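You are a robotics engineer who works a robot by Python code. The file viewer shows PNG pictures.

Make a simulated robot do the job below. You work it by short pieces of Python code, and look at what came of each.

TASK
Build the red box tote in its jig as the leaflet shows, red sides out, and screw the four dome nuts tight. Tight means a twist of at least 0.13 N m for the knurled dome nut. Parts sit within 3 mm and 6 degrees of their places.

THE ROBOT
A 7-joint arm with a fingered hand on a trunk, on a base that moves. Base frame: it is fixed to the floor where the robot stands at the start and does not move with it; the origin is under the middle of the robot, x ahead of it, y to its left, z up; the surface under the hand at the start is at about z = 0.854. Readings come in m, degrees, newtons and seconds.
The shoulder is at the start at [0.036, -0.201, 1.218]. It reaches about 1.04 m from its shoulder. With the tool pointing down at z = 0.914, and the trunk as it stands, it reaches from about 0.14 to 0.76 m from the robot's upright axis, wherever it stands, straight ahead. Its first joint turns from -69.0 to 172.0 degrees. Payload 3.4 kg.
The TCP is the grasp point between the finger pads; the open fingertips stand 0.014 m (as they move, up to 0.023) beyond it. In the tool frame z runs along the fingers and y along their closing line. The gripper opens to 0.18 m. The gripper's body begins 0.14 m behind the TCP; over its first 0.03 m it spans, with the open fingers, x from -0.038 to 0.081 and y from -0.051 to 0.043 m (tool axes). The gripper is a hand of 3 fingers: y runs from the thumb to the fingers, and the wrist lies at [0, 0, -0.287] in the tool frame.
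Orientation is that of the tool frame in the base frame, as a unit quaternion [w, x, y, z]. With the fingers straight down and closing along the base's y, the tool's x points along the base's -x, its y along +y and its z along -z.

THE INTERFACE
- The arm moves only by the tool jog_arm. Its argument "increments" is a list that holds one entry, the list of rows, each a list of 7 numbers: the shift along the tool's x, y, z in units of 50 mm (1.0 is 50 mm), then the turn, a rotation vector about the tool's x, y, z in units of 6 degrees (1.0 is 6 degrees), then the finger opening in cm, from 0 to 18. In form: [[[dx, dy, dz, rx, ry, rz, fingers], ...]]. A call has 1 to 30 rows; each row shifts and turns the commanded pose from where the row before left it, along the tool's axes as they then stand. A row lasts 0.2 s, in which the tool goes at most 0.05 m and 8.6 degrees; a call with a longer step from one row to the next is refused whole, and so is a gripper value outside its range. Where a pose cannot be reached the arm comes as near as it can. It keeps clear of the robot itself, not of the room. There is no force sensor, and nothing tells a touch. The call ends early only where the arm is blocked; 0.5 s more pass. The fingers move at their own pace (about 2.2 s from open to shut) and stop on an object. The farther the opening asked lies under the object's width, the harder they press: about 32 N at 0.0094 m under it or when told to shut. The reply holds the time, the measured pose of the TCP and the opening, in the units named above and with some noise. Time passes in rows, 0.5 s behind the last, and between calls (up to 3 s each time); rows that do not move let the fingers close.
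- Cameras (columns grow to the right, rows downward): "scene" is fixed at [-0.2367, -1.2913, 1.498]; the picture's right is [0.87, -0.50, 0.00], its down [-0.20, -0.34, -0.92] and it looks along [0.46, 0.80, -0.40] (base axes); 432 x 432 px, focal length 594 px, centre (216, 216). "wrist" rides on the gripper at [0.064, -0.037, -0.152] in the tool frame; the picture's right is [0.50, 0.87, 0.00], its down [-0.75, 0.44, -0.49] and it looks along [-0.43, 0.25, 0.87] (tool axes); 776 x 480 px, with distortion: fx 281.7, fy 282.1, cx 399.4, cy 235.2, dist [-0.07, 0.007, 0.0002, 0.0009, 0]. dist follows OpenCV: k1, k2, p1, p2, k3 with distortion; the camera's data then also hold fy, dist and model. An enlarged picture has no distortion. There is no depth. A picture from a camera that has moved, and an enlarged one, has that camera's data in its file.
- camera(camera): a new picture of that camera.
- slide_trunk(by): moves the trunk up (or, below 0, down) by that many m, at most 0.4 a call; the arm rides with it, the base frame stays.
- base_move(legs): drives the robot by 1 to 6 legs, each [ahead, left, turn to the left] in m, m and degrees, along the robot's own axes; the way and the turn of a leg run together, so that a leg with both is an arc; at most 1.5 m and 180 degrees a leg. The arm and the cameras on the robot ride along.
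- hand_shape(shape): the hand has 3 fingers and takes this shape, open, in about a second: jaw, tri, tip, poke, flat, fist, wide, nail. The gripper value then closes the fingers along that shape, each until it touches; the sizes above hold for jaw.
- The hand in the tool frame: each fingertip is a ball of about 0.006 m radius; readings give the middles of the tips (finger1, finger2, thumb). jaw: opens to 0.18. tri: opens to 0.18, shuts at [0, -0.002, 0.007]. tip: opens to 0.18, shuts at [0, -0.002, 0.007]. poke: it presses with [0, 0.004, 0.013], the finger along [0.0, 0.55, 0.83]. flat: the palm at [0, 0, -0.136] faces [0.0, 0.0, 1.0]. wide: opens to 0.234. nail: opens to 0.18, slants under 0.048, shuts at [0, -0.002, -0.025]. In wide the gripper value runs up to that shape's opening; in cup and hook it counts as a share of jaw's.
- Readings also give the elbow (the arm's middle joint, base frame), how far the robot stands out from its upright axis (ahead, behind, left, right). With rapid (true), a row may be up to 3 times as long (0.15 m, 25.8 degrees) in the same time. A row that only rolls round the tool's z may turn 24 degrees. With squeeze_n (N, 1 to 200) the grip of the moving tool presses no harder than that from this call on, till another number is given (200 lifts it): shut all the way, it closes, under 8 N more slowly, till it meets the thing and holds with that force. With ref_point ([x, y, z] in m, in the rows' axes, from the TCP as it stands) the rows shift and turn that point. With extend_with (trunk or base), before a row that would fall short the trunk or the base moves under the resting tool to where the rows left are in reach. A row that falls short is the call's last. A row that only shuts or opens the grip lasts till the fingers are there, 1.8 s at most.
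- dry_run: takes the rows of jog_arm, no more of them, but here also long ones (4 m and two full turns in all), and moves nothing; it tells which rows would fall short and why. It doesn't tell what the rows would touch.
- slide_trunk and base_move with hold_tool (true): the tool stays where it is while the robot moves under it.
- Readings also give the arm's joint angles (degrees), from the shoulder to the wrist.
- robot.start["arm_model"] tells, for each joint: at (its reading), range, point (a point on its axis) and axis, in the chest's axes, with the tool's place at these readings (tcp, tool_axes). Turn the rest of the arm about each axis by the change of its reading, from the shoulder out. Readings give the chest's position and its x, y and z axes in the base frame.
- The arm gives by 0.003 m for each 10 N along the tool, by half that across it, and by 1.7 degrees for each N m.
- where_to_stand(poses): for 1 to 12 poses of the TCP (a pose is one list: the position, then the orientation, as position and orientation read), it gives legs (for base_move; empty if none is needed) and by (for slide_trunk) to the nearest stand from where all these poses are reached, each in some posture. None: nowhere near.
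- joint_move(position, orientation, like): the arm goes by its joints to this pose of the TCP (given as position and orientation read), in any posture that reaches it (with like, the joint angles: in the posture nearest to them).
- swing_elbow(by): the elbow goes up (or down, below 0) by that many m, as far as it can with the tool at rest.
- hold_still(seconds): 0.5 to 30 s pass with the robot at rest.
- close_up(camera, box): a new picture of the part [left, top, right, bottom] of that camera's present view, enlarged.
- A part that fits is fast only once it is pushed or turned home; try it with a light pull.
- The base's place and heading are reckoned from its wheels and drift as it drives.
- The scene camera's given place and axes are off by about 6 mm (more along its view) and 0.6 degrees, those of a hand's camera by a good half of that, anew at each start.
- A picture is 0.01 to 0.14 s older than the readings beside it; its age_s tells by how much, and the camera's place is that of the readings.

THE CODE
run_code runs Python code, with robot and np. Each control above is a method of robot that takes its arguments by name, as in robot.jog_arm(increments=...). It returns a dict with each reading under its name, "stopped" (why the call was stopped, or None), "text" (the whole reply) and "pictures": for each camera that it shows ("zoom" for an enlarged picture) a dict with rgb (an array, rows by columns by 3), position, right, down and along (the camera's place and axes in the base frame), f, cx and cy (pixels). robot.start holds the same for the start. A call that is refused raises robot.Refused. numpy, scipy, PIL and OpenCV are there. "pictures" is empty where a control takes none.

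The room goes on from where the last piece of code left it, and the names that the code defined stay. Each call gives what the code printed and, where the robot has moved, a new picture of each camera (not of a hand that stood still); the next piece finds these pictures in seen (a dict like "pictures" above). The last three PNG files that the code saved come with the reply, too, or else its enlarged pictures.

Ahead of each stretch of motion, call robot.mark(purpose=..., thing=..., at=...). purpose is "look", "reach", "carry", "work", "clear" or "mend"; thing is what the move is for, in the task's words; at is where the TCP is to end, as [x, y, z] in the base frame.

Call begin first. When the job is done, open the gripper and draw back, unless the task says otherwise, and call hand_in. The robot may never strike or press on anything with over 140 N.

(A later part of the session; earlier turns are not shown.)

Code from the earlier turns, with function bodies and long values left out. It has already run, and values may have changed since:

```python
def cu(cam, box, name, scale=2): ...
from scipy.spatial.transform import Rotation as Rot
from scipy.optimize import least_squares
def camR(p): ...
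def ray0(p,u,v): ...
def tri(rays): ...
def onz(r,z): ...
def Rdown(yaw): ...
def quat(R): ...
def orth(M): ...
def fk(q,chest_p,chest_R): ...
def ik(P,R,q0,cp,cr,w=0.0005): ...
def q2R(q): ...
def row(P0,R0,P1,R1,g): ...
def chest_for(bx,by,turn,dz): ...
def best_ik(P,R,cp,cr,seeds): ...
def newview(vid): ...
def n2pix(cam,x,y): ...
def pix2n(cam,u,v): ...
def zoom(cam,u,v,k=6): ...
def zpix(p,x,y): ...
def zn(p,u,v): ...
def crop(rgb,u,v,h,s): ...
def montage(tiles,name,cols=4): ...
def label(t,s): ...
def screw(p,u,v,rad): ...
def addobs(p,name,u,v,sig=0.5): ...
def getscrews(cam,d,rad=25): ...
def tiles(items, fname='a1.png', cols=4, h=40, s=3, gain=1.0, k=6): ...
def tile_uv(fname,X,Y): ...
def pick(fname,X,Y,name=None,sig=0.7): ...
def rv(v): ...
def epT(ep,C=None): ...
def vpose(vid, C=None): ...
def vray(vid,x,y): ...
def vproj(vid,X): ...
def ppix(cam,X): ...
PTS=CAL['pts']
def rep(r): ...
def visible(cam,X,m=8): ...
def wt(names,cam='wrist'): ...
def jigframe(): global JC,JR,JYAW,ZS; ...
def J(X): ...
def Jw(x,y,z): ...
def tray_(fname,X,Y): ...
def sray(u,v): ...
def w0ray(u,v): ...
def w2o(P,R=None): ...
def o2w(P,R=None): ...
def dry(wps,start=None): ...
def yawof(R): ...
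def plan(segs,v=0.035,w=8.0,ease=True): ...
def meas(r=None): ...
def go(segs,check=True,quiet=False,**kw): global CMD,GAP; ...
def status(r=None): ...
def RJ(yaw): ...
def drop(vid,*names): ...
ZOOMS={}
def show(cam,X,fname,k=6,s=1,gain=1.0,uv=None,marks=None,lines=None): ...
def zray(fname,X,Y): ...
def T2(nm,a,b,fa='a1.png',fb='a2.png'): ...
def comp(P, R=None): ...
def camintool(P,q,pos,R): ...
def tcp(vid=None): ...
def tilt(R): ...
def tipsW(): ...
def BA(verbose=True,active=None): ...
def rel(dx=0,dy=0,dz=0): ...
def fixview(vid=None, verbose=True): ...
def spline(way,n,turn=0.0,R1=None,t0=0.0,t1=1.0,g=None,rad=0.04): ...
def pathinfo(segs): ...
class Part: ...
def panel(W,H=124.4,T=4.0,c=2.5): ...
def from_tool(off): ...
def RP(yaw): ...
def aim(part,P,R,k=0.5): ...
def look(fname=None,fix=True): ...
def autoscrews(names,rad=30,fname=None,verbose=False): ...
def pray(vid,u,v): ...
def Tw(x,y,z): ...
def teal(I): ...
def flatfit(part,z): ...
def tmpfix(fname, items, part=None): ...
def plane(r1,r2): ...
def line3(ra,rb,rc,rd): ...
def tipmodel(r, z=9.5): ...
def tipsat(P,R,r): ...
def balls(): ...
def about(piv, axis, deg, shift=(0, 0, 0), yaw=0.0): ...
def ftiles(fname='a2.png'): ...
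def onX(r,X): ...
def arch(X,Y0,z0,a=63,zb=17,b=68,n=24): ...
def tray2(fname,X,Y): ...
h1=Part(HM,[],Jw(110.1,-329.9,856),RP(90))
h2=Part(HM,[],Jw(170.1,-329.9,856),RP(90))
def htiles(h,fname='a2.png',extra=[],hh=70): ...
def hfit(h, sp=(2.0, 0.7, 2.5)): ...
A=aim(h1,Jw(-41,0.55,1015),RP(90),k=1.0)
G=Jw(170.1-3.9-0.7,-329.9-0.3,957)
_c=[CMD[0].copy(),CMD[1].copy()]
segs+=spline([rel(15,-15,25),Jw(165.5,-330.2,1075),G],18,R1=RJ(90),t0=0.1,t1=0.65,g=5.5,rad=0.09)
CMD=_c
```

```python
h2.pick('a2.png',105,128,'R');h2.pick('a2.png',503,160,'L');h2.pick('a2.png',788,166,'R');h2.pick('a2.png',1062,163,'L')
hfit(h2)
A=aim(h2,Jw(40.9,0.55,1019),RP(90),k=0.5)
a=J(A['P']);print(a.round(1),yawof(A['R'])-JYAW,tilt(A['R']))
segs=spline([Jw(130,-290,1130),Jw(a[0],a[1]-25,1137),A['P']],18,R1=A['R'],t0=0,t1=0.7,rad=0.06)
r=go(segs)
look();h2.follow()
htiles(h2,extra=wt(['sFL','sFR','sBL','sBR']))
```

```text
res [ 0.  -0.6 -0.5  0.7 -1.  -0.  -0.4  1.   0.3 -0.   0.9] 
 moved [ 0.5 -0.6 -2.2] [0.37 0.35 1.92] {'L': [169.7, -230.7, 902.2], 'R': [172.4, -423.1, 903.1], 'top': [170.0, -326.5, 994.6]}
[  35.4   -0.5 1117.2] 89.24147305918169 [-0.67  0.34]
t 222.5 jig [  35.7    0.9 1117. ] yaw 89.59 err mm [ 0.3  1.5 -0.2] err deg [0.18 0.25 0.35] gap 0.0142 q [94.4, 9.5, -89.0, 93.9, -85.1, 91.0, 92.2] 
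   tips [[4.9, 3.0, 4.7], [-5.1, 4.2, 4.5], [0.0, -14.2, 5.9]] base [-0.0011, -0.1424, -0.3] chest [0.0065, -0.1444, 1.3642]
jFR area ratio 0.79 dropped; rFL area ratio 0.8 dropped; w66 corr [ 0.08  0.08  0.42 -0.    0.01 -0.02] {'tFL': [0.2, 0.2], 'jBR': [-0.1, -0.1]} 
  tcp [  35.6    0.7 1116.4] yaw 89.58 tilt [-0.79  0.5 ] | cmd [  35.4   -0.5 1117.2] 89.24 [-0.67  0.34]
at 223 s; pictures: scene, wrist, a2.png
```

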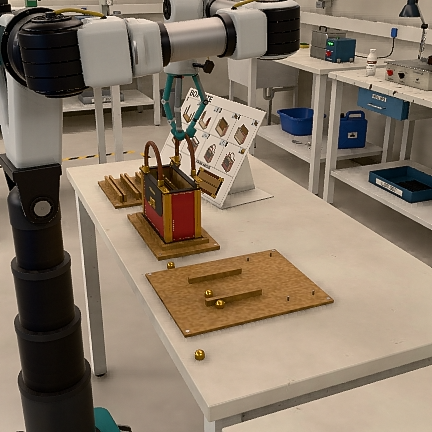

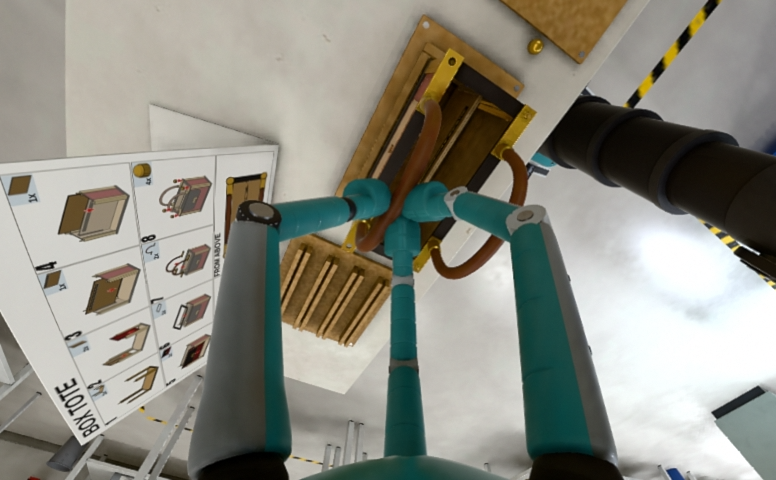

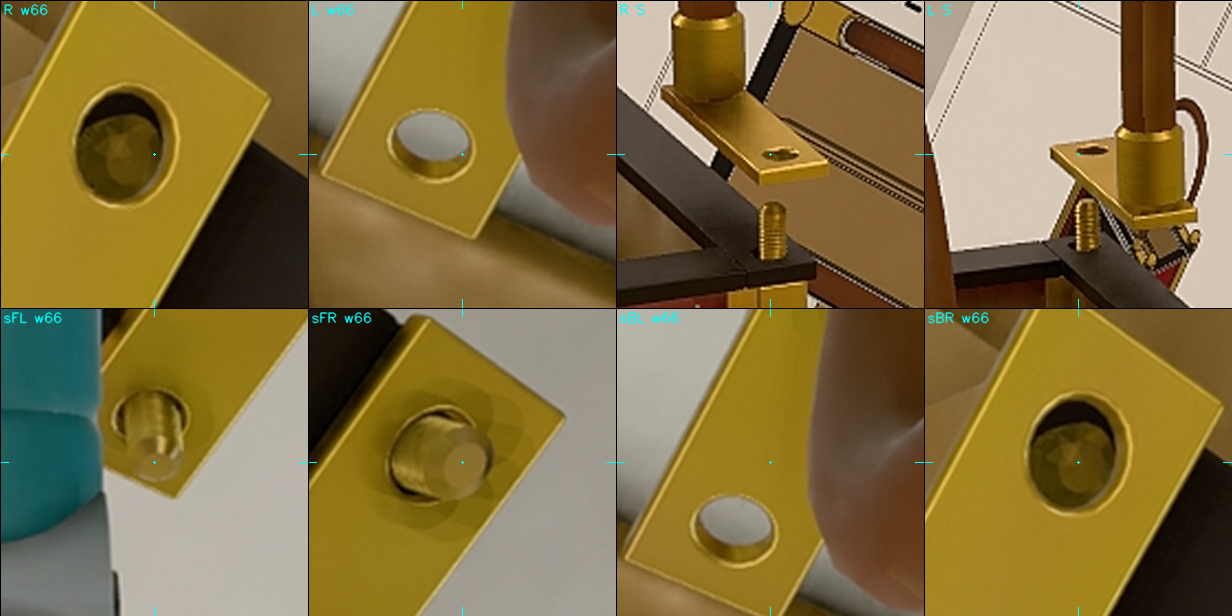

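```python
tmpfix('a2.png',[(464,466,'sFR'),(158,464,'sFL'),(1075,466,'sBR')])
h2.obs=[]
h2.pick('a2.png',125,146,'R');h2.pick('a2.png',430,146,'L');h2.pick('a2.png',780,153,'R');h2.pick('a2.png',1093,150,'L')
hfit(h2)
A=aim(h2,Jw(40.9,0.55,1015),RP(90),k=1.0)
print(J(A['P']).round(1),yawof(A['R'])-JYAW,tilt(A['R']))
r=go([dict(P=A['P'],R=A['R'],n=2),dict(P=A['P']-[0,0,0.008],n=3,ease=False),dict(P=A['P']-[0,0,0.0145],n=2,ease=False)])
look();h2.follow()
htiles(h2,'a1.png')
```

```text
w66 corr [ 0.31 -0.24  0.26  0.03  0.04 -0.04] {'tFL': [0.5, 0.0], 'jBR': [-0.4, 0.5], 'sFR': [-0.5, -0.6], 'sFL': [-1.1, -0.1], 'sBR': [1.3, -0.3]} 
  tcp [  35.8    0.5 1116.3] yaw 89.55 tilt [-0.82  0.53] | cmd [  35.4   -0.5 1117.2] 89.24 [-0.67  0.34]
res [ 0.2 -0.4 -0.7  0.3 -0.3  0.2 -1.3  0.7 -0.1  0.   0. ] 
 moved [ 0.8  0.2 -0.1] [ 0.11 -1.01 -0.26] {'L': [42.4, 97.6, 1019.1], 'R': [42.6, -94.8, 1018.4], 'top': [41.1, 1.0, 1110.7]}
[  35.3   -1.  1113.6] 89.20241720390537 [-1.57  0.15]
t 224.2 jig [  34.3    0.  1099.8] yaw 89.52 err mm [-1.   1.   0.7] err deg [ 0.33 -0.    0.31] gap 0.0145 q [92.9, 9.5, -89.9, 93.5, -85.9, 90.1, 91.6] 
   tips [[4.9, 3.0, 4.7], [-5.1, 4.2, 4.5], [0.0, -14.2, 5.9]] base [-0.0011, -0.1424, -0.3] chest [0.0063, -0.1446, 1.3643]
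jFR area ratio 0.79 dropped; rFL area ratio 0.74 dropped; w67 corr [ 0.64  0.    0.28 -0.01 -0.01  0.07] {'tFL': [0.2, -0.3], 'jBR': [-0.2, 0.2]} 
  tcp [  35.9    0.7 1100. ] yaw 89.56 tilt [-1.48  0.35] | cmd [  35.3   -1.  1099.1] 89.2 [-1.57  0.15]
at 224 s; pictures: scene, wrist, a1.png
```

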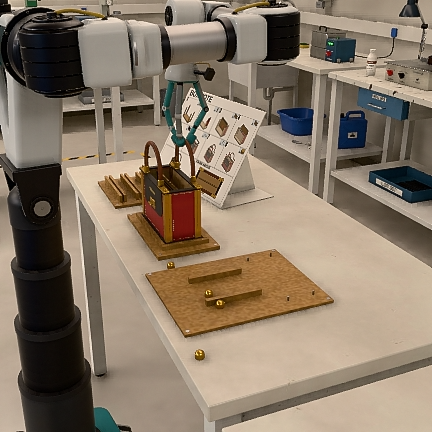

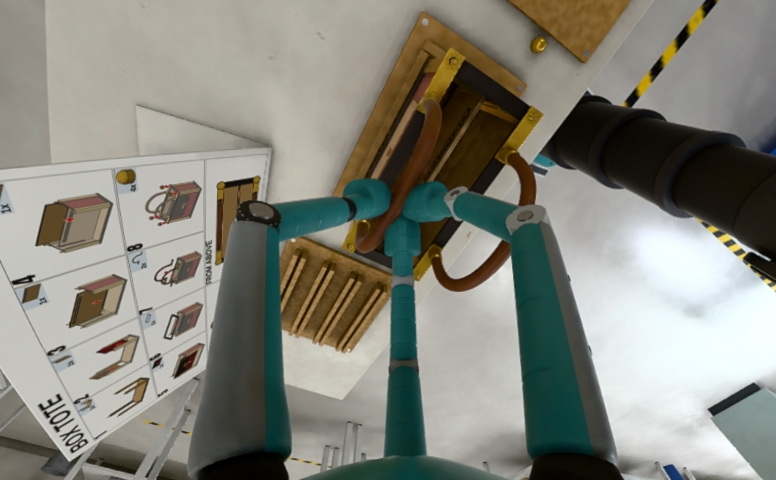

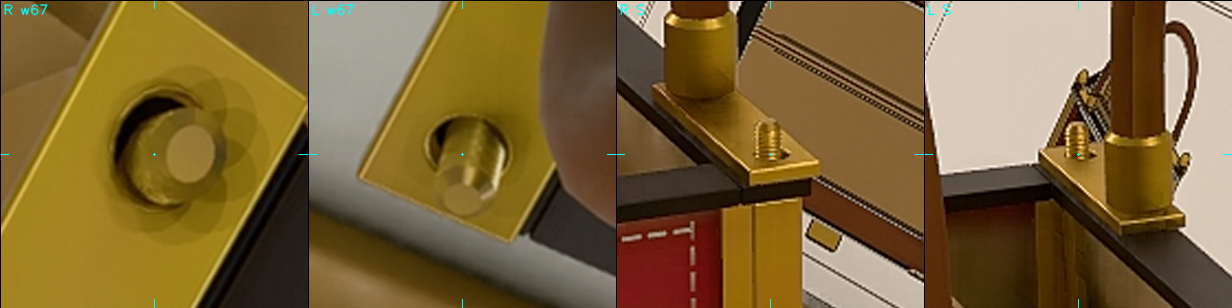

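```python
Pm,Rm=tcp()
L=[]
for az in (-90,30,150):
    d=Rm@np.array([np.cos(np.radians(az)),np.sin(np.radians(az)),0])
    pts=[Pm+d*r_/1000+Rm[:,2]*(9.3-h)/1000 for r_,h in [(13,0),(35,28),(55,70),(25,125)]]
    L+=list(zip(pts[:-1],pts[1:]))
show('scene',Pm+[0,0,0.04],'a1.png',k=5,s=2,gain=1.2,lines=L)
NUT={'A':Jw(-63.1,-184.5,846.8),'B':Jw(-35.4,-348.3,854),'C':Jw(-30,-394.5,854),'D':Jw(-125.8,-526.2,846.8)}
tiles([(k,'scene',ppix('scene',v+[0,0,0.008])) for k,v in NUT.items()]+[('A','wrist',ppix('wrist',NUT['A']+[0,0,0.008]))],'a2.png',cols=3,h=50,s=4,gain=1.2)
```

```text
at 224 s; pictures: a1.png, a2.png
```

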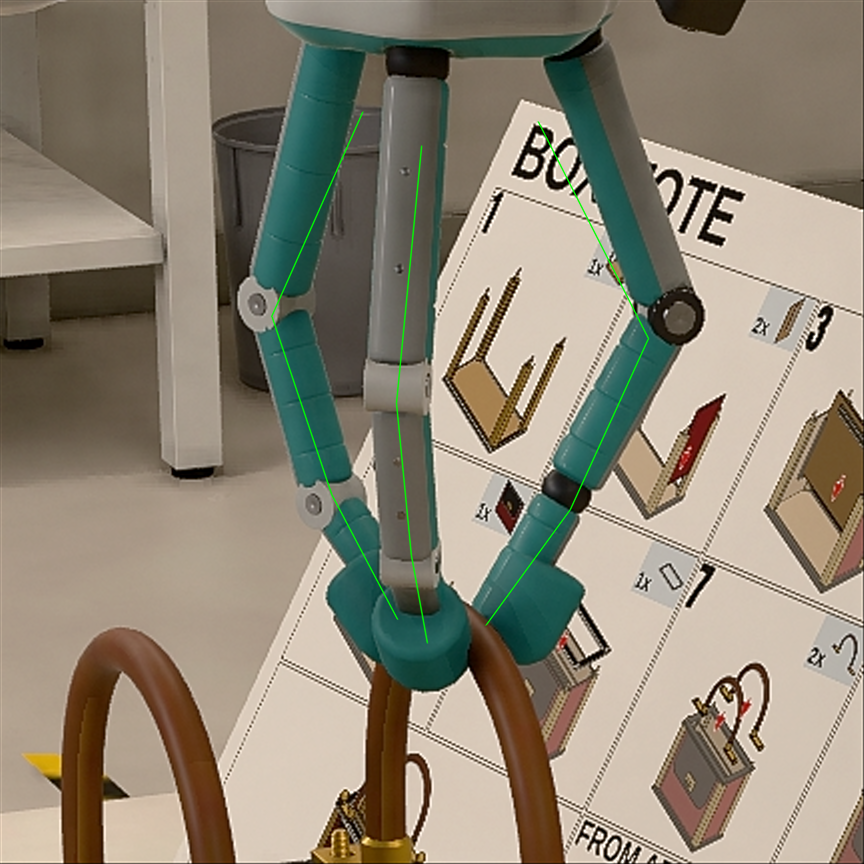

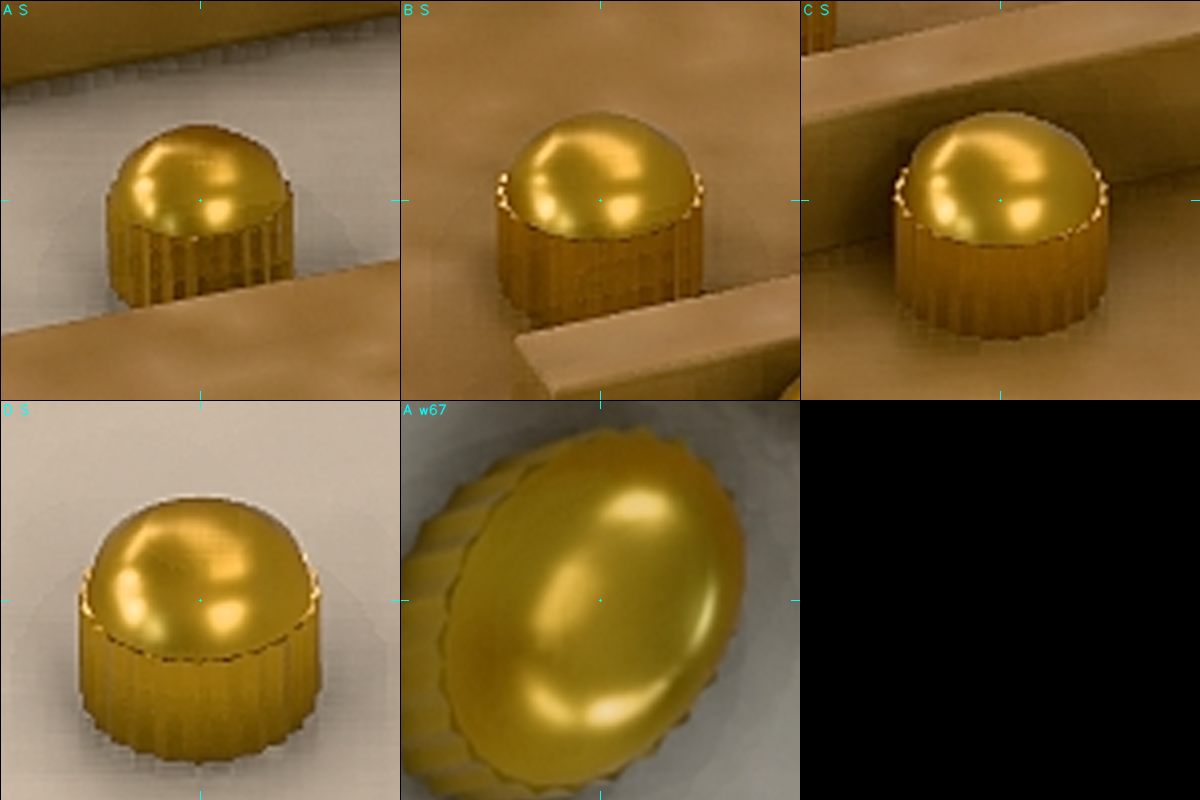

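```python
robot.mark(purpose='clear',thing='handle',at=w2o(rel(0,0,30)).tolist())
r=go([dict(n=1,g=5.0)],quiet=True)
G=NUT['A']+[0,0,0.0165]
robot.mark(purpose='reach',thing='dome nut',at=w2o(G).tolist())
H=Jw(-63.6,-183.5,886)
segs=[dict(P=rel(0,0,8),n=1,ease=False),dict(P=rel(0,0,22),n=1,ease=False)]
_c=[CMD[0].copy(),CMD[1].copy()];CMD=[w2o(rel(0,0,22)),CMD[1]]
segs+=spline([rel(-5,-15,22),Jw(-63.6,-200,1125),H],19,R1=RJ(60),t0=0.1,t1=0.65,g=lambda i:5.0 if i<3 else 2.7,rad=0.08)
CMD=_c
for s in segs: print(J(s['P']).round(0),end=' ')
r=go(segs)
look()
print([J(b).round(1) for b in balls()])
show('scene',Jw(0,0,1030),'a1.png',k=4.5,s=2,gain=1.2)
show('wrist',NUT['A']+[0,0,0.008],'a2.png',k=6,s=1.5,gain=1.2)
```

```text
[  35.   -1. 1107.] [  35.   -1. 1121.] [  34.   -4. 1126.] [  30.  -14. 1133.] [  21.  -33. 1137.] [   9.  -58. 1138.] [  -3.  -82. 1137.] [ -16. -107. 1134.] [ -28. -131. 1132.] [ -41. -155. 1126.] [ -52. -176. 1112.] [ -60. -190. 1090.] [ -63. -195. 1063.] [ -64. -194. 1036.] [ -64. -192. 1008.] [ -64. -190.  981.] [ -64. -188.  954.] [ -64. -186.  926.] [ -64. -185.  905.] [ -64. -184.  891.] [ -64. -184.  886.] t 230.4 jig [ -61.6 -182.8  887.2] yaw 60.0 err mm [2.  0.7 1.2] err deg [0.19 0.13 0.  ] gap 0.0274 q [74.6, 32.3, -106.3, 122.1, -114.8, 77.1, 131.6] 
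   tips [[17.1, 9.5, 7.3], [-17.4, 9.9, 7.1], [-0.4, -19.8, 6.7]] base [-0.0011, -0.1424, -0.3] chest [0.0046, -0.1457, 1.3677]
w68 corr [ 1.48 -0.02  1.73  0.   -0.07 -0.03] {'tFL': [-0.0, 0.1], 'tBL': [-0.1, 0.0]} 
  tcp [ -61.7 -182.3  885. ] yaw 60.11 tilt [-0.15  0.16] | cmd [ -63.6 -183.5  886. ] 60.0 [-0. -0.]
[array([ -78.5, -192.4,  875.4]), array([ -61.6, -162.3,  875.7]), array([ -44.3, -191.8,  876. ])]
at 230 s; pictures: scene, wrist, a1.png, a2.png
```

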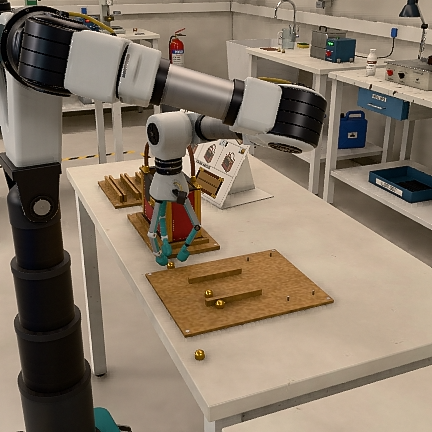

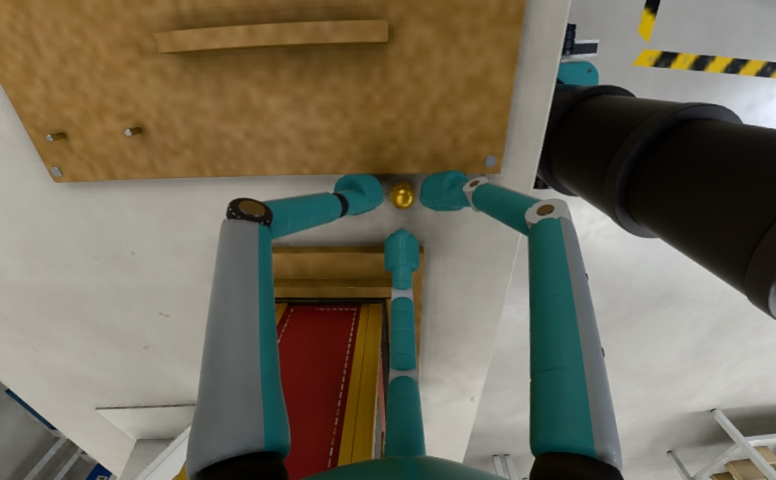

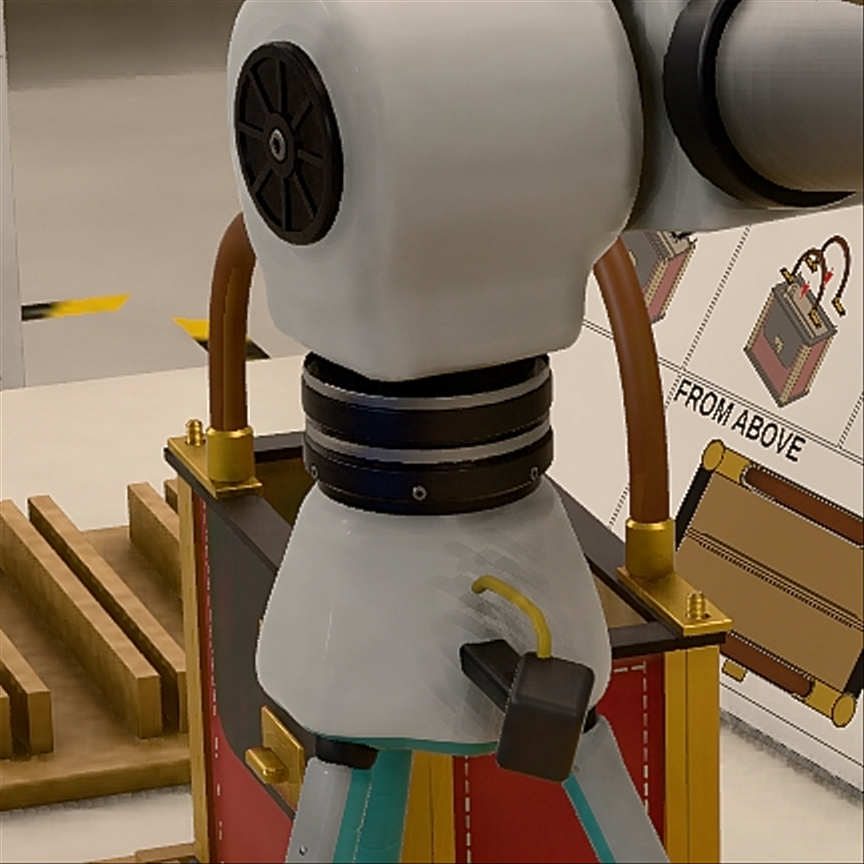

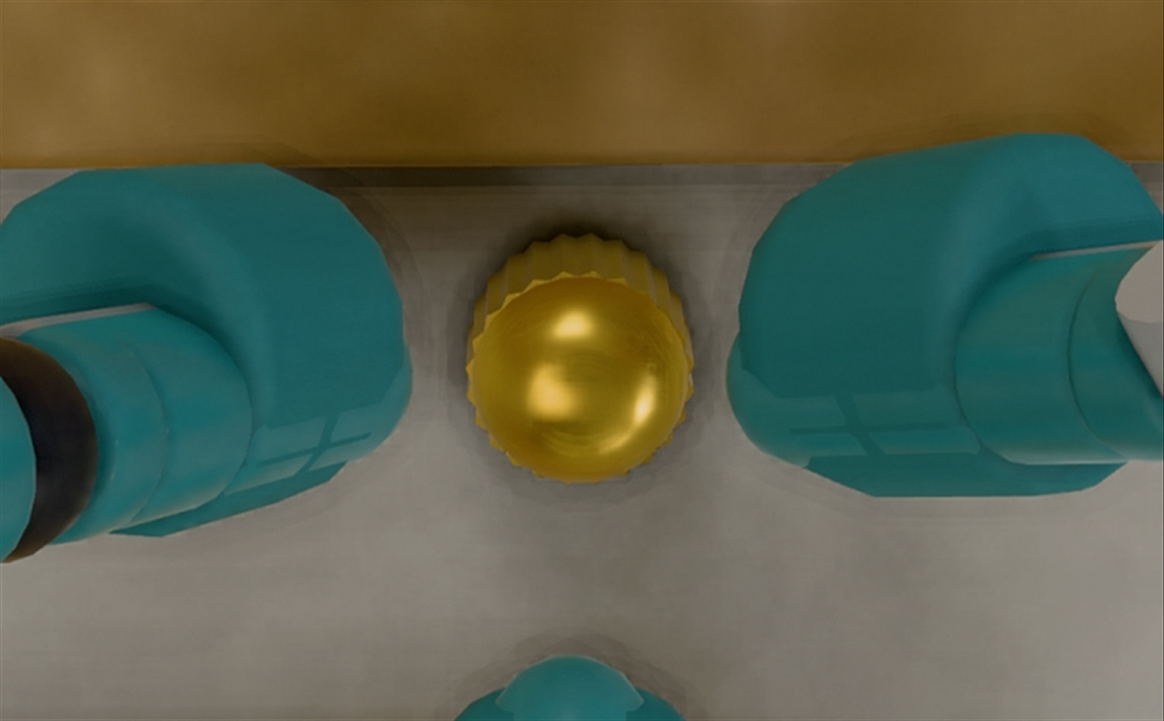

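```python
def ZW(z): return Jw(0,0,z)[2]
for nm,uv,z in [('left',(467,375),855.6),('right',(694,375),855.6),('near',(580,272),855.6),('far',(580,484),855.6),('foot',(580,233),846.8),('tray',(580,165),854.0),('trayfoot',(580,186),846.8)]:
    print(nm,J(onz(zray('a2.png',*uv),ZW(z))).round(2))
def nutlines(P,R=np.eye(3),r=9.0,h=8.8,n=24):
    L=[]
    for z in (0,h):
        c=[P+R@np.array([r*np.cos(t),r*np.sin(t),z])/1000 for t in np.linspace(0,2*np.pi,n+1)];L+=list(zip(c[:-1],c[1:]))
    return L
```

```text
left [ -54.16 -184.27  855.6 ]
right [ -71.88 -184.15  855.6 ]
near [ -62.97 -192.61  855.6 ]
far [ -62.99 -174.91  855.6 ]
foot [ -63.11 -192.73  846.8 ]
tray [ -62.98 -200.48  854.  ]
trayfoot [ -63.1  -196.56  846.8 ]
at 230 s; pictures: none, as the robot has not moved
```

```python
r=go([dict(P=rel(-1.3,-0.4,-12),n=2,ease=False),dict(P=rel(-1.3,-0.4,-19),n=1,ease=False),dict(P=rel(-1.3,-0.4,-22),n=1,ease=False),dict(n=1)])
r=go([dict(n=5,g=0.0)],squeeze_n=8)
look()
print([J(b).round(1) for b in balls()])
show('wrist',NUT['A']+[0,0,0.008],'a2.png',k=6,s=1.5,gain=1.2)
show('scene',NUT['A']+[0,0,0.012],'a1.png',k=12,s=2,gain=1.2)
```

```text
t 231.7 jig [ -63.7 -182.5  863.7] yaw 60.0 err mm [ 1.2  1.4 -0.3] err deg [0.19 0.13 0.  ] gap 0.0274 q [72.5, 32.0, -107.3, 120.4, -117.2, 75.8, 131.2] 
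   tips [[17.1, 9.5, 7.3], [-17.4, 9.9, 7.1], [-0.4, -19.8, 6.7]] base [-0.0011, -0.1424, -0.3] chest [0.0044, -0.1457, 1.3677]
t 233.7 jig [ -63.7 -182.5  863.4] yaw 60.0 err mm [ 1.2  1.4 -0.6] err deg [0.19 0.13 0.  ] gap 0.0152 q [72.4, 31.9, -107.3, 120.3, -117.2, 75.8, 131.2] 
   tips [[11.4, 6.7, 6.9], [-11.6, 5.8, 6.3], [0.8, -12.8, 7.3]] base [-0.0011, -0.1424, -0.3] chest [0.0043, -0.1457, 1.3677]
w69 corr [ 0.73 -0.02  0.18 -0.01 -0.02  0.04] {'tFL': [0.1, -0.0], 'tBL': [0.0, 0.3], 'jBR': [-0.2, -0.3]} 
  tcp [ -63.  -182.1  863. ] yaw 60.08 tilt [-0.13  0.11] | cmd [ -64.9 -183.9  864. ] 60.0 [-0. -0.]
[array([ -74.5, -188.7,  853.8]), array([ -62.3, -169.2,  854.5]), array([ -52.3, -189.2,  853.4])]
at 234 s; pictures: scene, wrist, a2.png, a1.png
```

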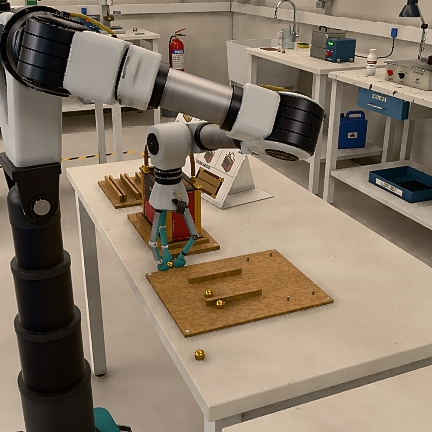

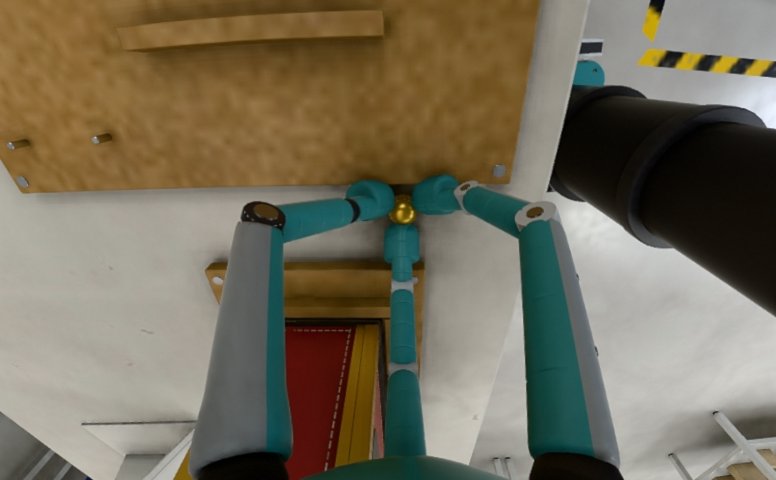

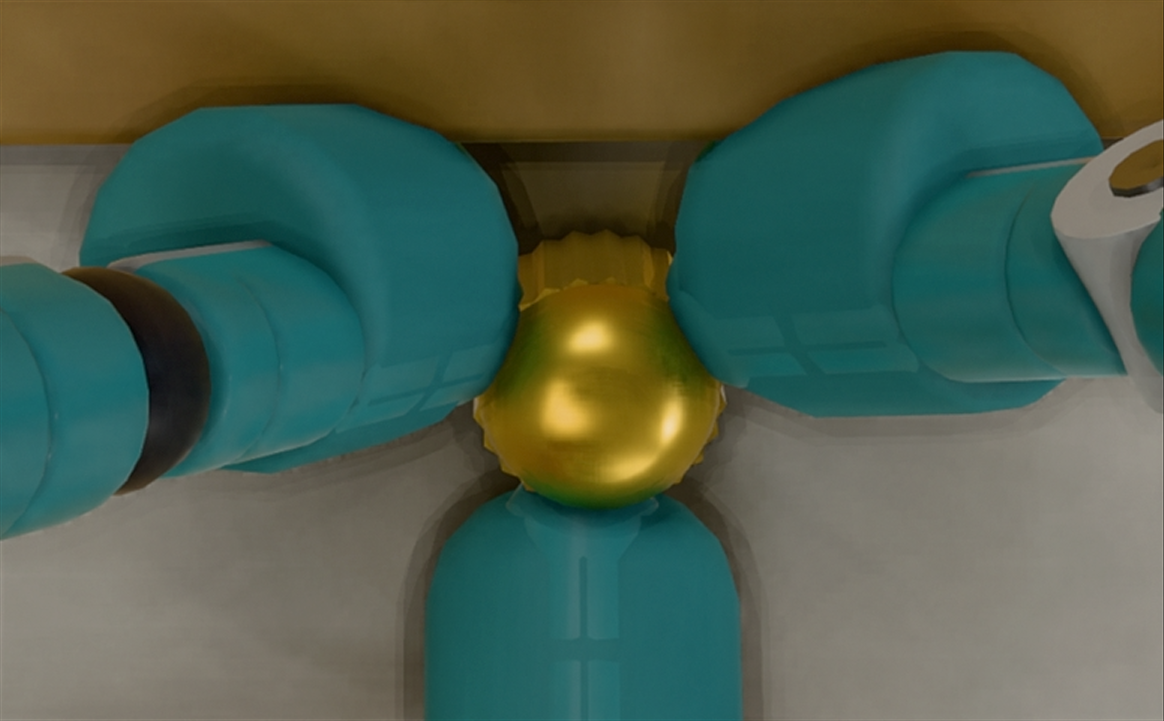

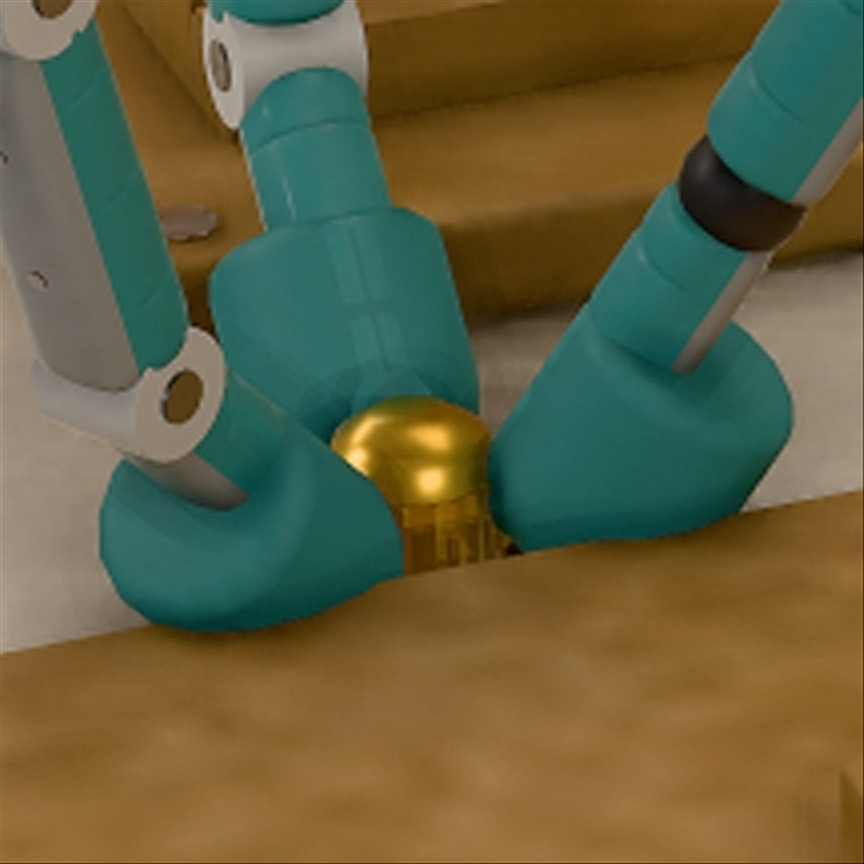

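```python
NM={'b':(0,0,0),'t':(0,0,8.8),'top':(0,0,15.5)}
nut=Part(NM,[],Jw(-63.0,-182.5,846.8),RP(0));nut.attach()
robot.mark(purpose='carry',thing='dome nut',at=w2o(Jw(-41,-95.4,1022)).tolist())
r=go([dict(P=rel(0,0,16),n=2,ease=False),dict(P=rel(0,0,45),n=2,ease=False)])
look();nut.follow()
def nshow(P=None,R=None,sw=6,ss=14):
    P=nut.P if P is None else P;R=nut.R if R is None else R
    show('wrist',P+[0,0,0.007],'a2.png',k=sw*1.5,s=1.2,gain=1.2,lines=nutlines(P,R))
    show('scene',P+[0,0,0.003],'a1.png',k=ss,s=1.6,gain=1.2,lines=nutlines(P,R))
nshow()
```

```text
t 235.1 jig [ -64.6 -182.8  908.1] yaw 60.0 err mm [ 0.3  1.1 -0.9] err deg [0.19 0.13 0.  ] gap 0.0152 q [76.5, 32.7, -104.8, 124.3, -112.4, 78.7, 132.4] 
   tips [[11.4, 6.7, 6.9], [-10.0, 6.6, 7.5], [-0.1, -12.1, 6.3]] base [-0.0011, -0.1424, -0.3] chest [0.004, -0.1457, 1.3676]
w70 corr [ 0.68 -0.76  0.57 -0.02 -0.04 -0.01] {'tFL': [-0.0, -0.0], 'tBL': [-0.1, 0.0]} 
  tcp [ -63.5 -182.6  907.1] yaw 60.1 tilt [-0.21  0.13] | cmd [ -64.9 -183.9  909. ] 60.0 [-0. -0.]
at 235 s; pictures: scene, wrist, a2.png, a1.png
```

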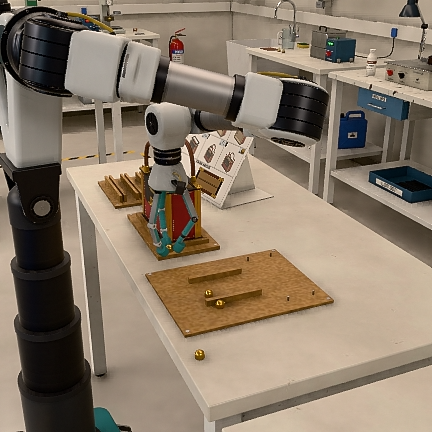

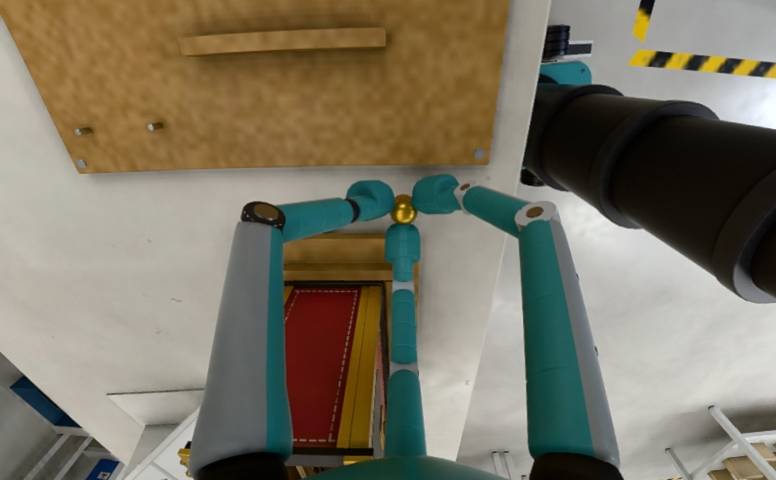

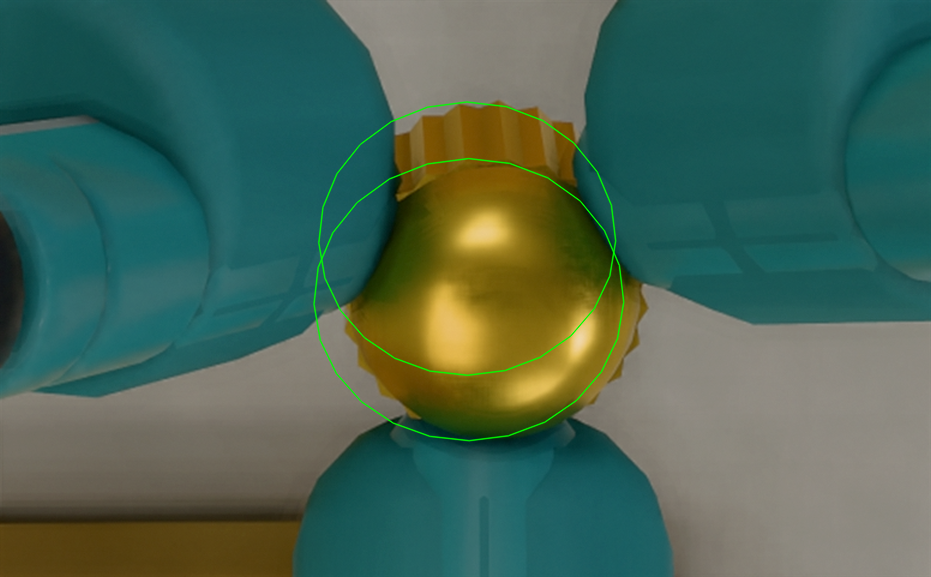

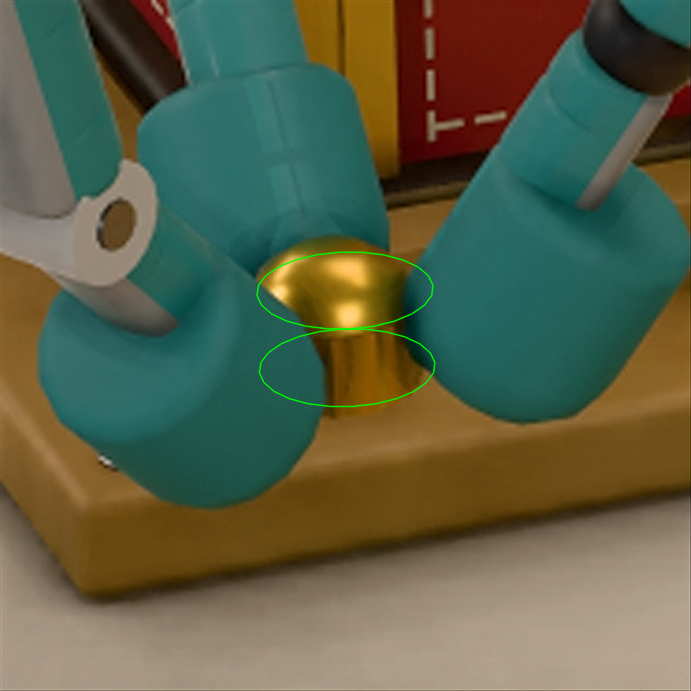

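```python
def nutfit(obs,P=None,R=None,sp=2.0,sr=4.0,r0=8.9,h=8.8,sig=0.12):
    """obs: list of (fname,X,Y,'t'|'b'): points on the knurl's top or bottom rim (tooth tips)"""
    P0=nut.P.copy() if P is None else P;R0=nut.R.copy() if R is None else R
    rays=[(zray(f,X,Y),k,0.12 if ZOOMS[f][0]['vid']!='S' else 0.3) for f,X,Y,k in obs]
    T=np.linspace(0,2*np.pi,721)
    def pose(x): 
        Rn=rv([x[3],x[4],0])@R0;return P0+x[:3]+(R0-Rn)@np.array([0,0,0.007]),Rn
    def f(x):
        Pn,Rn=pose(x);res=[]
        for (o,d),k,s in rays:
            c=Pn+Rn[:,2]*(h if k=='t' else 0)/1000;n=Rn[:,2];t=np.dot(c-o,n)/np.dot(d,n);q=o+d*t-c
            u=q/np.linalg.norm(q);tg=np.cross(n,u);m=np.cross(tg,d);m/=np.linalg.norm(m)
            res.append((np.linalg.norm(q)*1000-r0)*abs(np.dot(u,m))/s)
        return np.r_[res,x[:3]*1000/sp,np.degrees(x[3:])/sr]
    q=least_squares(f,np.zeros(5),x_scale=1e-3);nut.P,nut.R=pose(q.x)
    C=np.linalg.inv(q.jac.T@q.jac)
    print('res',q.fun[:-5].round(1),'\n nut bottom',J(nut.P).round(2),'axis lean deg',np.degrees((nut.R[:,2]@JR)[:2]).round(1),'sd',(np.sqrt(np.diag(C))*[1000,1000,1000,57.3,57.3]).round(2))
    Pm,Rm=tcp();print(' in tool',((nut.P-Pm)@Rm*1000).round(2))
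ob=[('a2.png',x,y,'t') for x,y in [(346,326),(357,360),(379,392),(410,416),(596,405),(623,378),(639,344),(647,311),(642,283),(398,196),(443,167),(481,162),(520,164),(556,176)]]
ob+=[('a2.png',x,y,'b') for x,y in [(423,116),(461,104),(499,101),(538,107),(574,124)]]
ob+=[('a1.png',350,333,'t'),('a1.png',380,328,'t'),('a1.png',345,413,'b'),('a1.png',385,408,'b')]
nutfit(ob);nut.attach()
nshow()
```

```text
res [-0.7  0.2  1.   1.   1.4  1.6  0.4  0.6 -1.5 -1.3  1.4  0.3  0.2 -0.8  1.5  0.9  0.7  0.6 -0.2  0.1  0.4  0.3  1.2] 
 nut bottom [ -65.25 -182.73  890.05] axis lean deg [1.5 1.4] sd [0.04 0.1  0.22 0.53 1.12]
 in tool [ 1.01  1.36 17.09]
at 235 s; pictures: a2.png, a1.png
```

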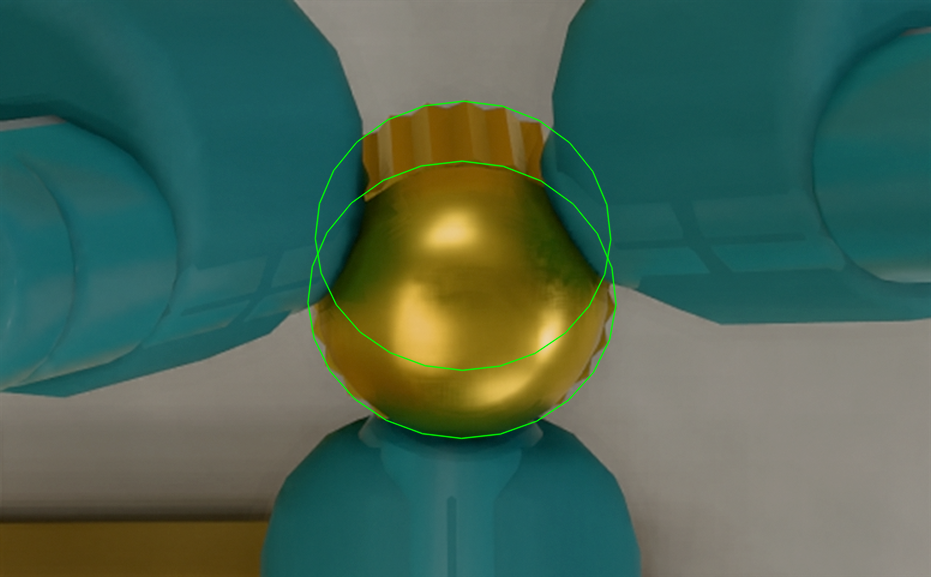

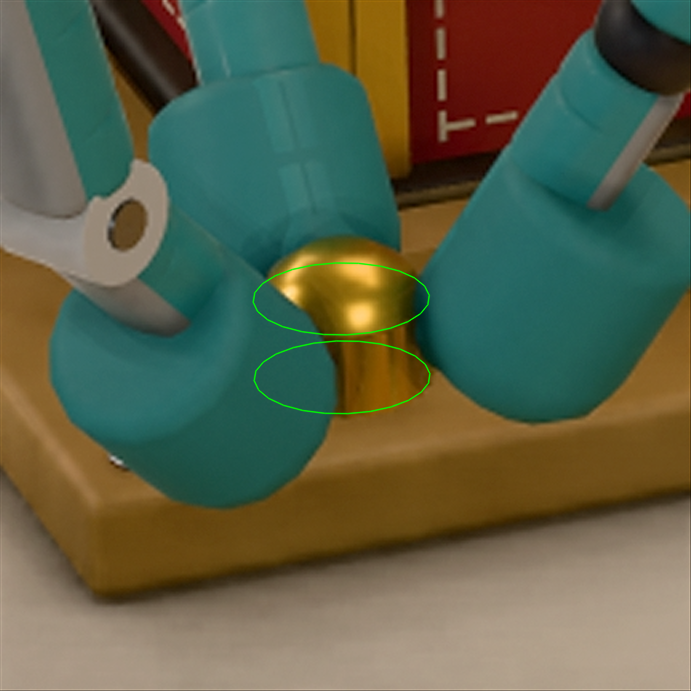

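```python
def nutaim(Pb,yaw,k=0.0,lean=None):
    Rt=RJ(yaw)
    if lean is not None: Rt=rv(lean)@Rt
    Pt=Pb-Rt@nut.Pi
    Pa,Ra=tcp();Pw,Rw=o2w(*CMD)
    return dict(P=Pt-k*(Pa-Pw),R=rv(k*Rot.from_matrix(Rw@Ra.T).as_rotvec())@Rt)
A=nutaim(PTS['sFR']+[0,0,0.006],155,k=0.5)
a=J(A['P']);print(a.round(1))
segs=spline([Jw(-62,-182,1052),Jw(a[0],a[1]-6,1048),A['P']],17,R1=A['R'],t0=0.0,t1=0.72,rad=0.045)
for s in segs: print(J(s['P']).round(0),round(yawof(s['R'])-JYAW),end=' ')
r=go(segs)
look();nut.follow()
nshow()
```

```text
[ -42.   -94.4 1033.1]
[ -65. -184.  912.] 68 [ -65. -184.  920.] 76 [ -64. -184.  932.] 83 [ -64. -183.  948.] 91 [ -64. -183.  964.] 99 [ -63. -183.  980.] 107 [ -63. -183.  996.] 114 [ -63. -182. 1012.] 122 [ -62. -179. 1027.] 130 [ -60. -171. 1041.] 138 [ -56. -158. 1048.] 145 [ -52. -143. 1050.] 153 [ -49. -127. 1049.] 155 [ -45. -112. 1046.] 155 [ -43. -101. 1042.] 155 [ -42.  -96. 1036.] 155 [ -42.  -94. 1033.] 155 t 239.1 jig [ -41.6  -95.1 1032.2] yaw 155.34 err mm [ 0.4 -0.7 -0.9] err deg [ 0.03 -0.12  0.39] gap 0.0155 q [94.3, 19.1, -100.9, 117.3, -91.4, 80.0, 40.0] 
   tips [[11.4, 6.7, 6.9], [-9.9, 7.5, 6.1], [0.3, -12.1, 6.1]] base [-0.0011, -0.1424, -0.3] chest [0.0057, -0.1457, 1.3638]
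w71 corr [ 0.32  0.01  0.57 -0.02  0.   -0.  ] {'tFR': [0.1, 0.1], 'jBR': [-0.0, -0.1]} 
  tcp [ -40.2  -93.  1031.2] yaw 155.25 tilt [ 0.38 -0.04] | cmd [ -42.   -94.4 1033.1] 154.95 [ 0.11 -0.06]
at 239 s; pictures: scene, wrist, a2.png, a1.png
```

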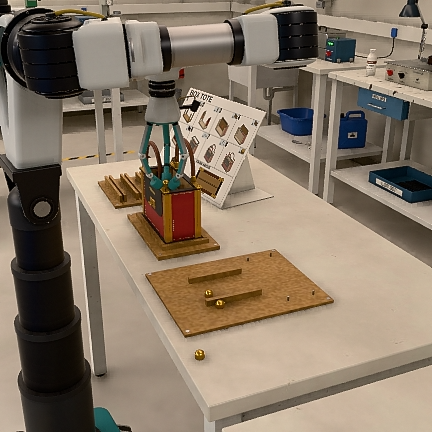

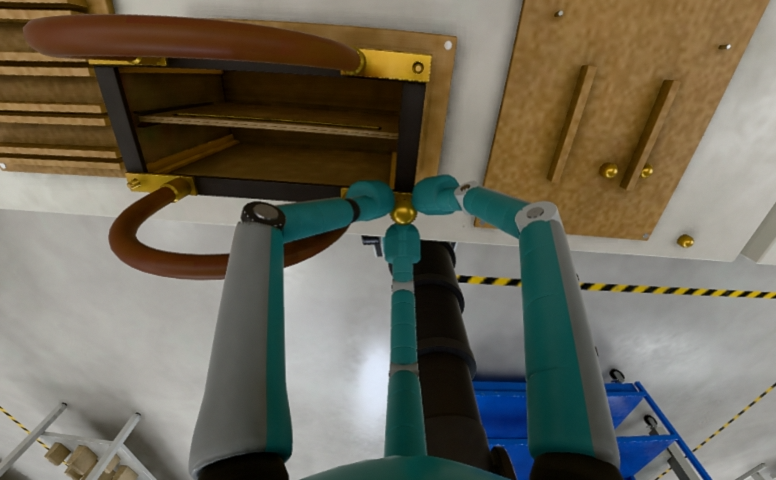

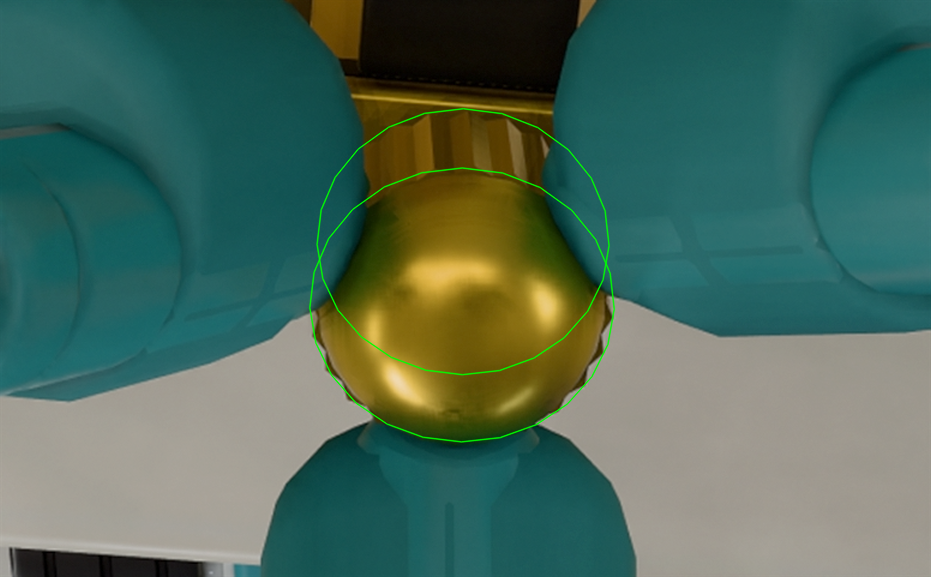

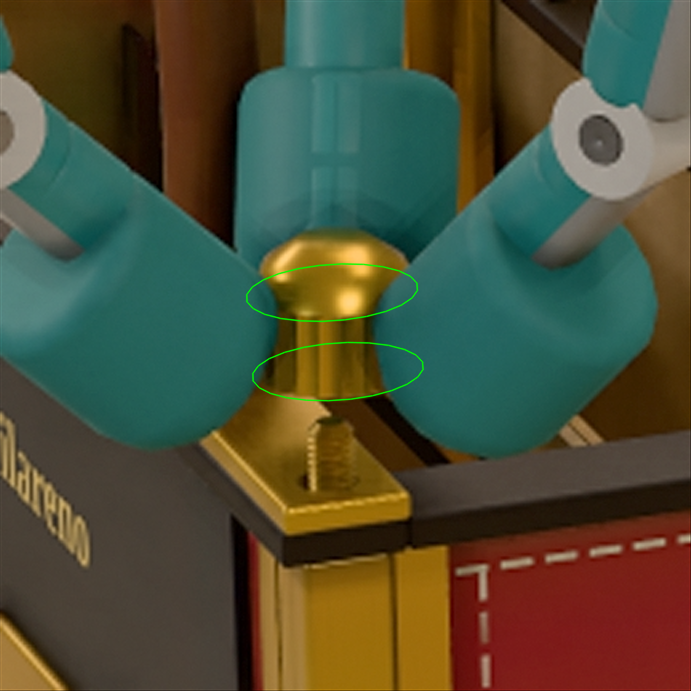

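```python
tiles(wt(['sBR','sFL']),'a3.png',cols=2,h=50,s=4,gain=1.2)
show('scene',PTS['sFR']+[0,0,0.004],'a1.png',k=18,s=2,gain=1.3,lines=[(PTS['sFR']-[0,0,0.01],PTS['sFR']+[0,0,0.025])])
```

```text
at 239 s; pictures: a3.png, a1.png
```

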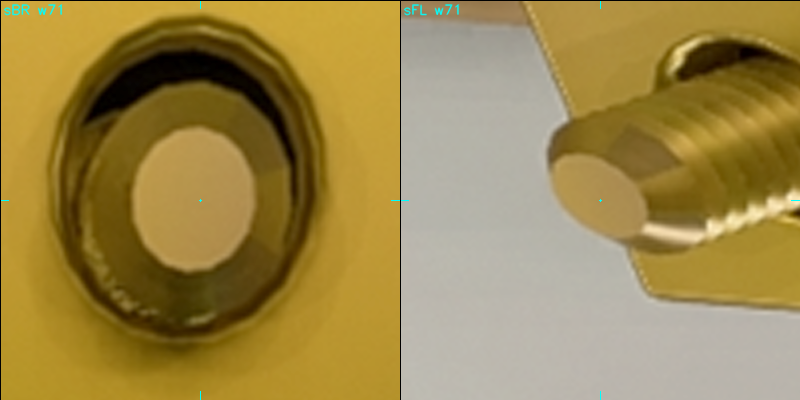

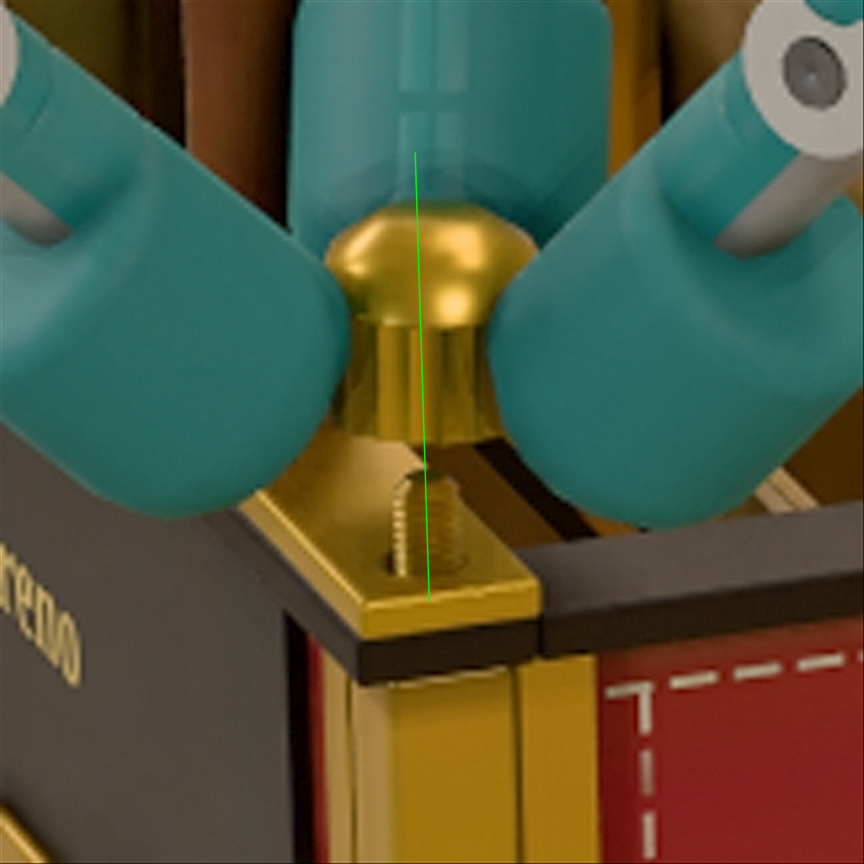

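```python
ob=[('a2.png',x,y,'t') for x,y in [(313,333),(324,365),(346,397),(585,383),(604,350),(612,315),(610,297),(367,203),(408,174),(447,168),(486,169),(522,181)]]
ob+=[('a2.png',x,y,'b') for x,y in [(388,125),(427,113),(466,110),(503,116),(539,132)]]
ob+=[('a1.png',420,326,'t'),('a1.png',380,323,'t'),('a1.png',460,326,'t'),('a1.png',420,444,'b'),('a1.png',380,441,'b'),('a1.png',470,442,'b')]
nutfit(ob);nut.attach()
print(J(PTS['sFR']))
```

```text
res [-0.1  0.3  0.9  0.7  0.7  0.4 -0.8 -1.6  1.5  0.4  0.4 -0.8  0.9  0.2  0.1  0.1  0.1 -0.6 -0.9  0.   0.6  0.5  0.9] 
 nut bottom [ -39.62  -94.3  1014.52] axis lean deg [-1.3 -0.6] sd [0.08 0.05 0.17 1.14 0.54]
 in tool [ 0.95  1.02 16.67]
[ -41.   -95.4 1009.1]
at 239 s; pictures: none, as the robot has not moved
```

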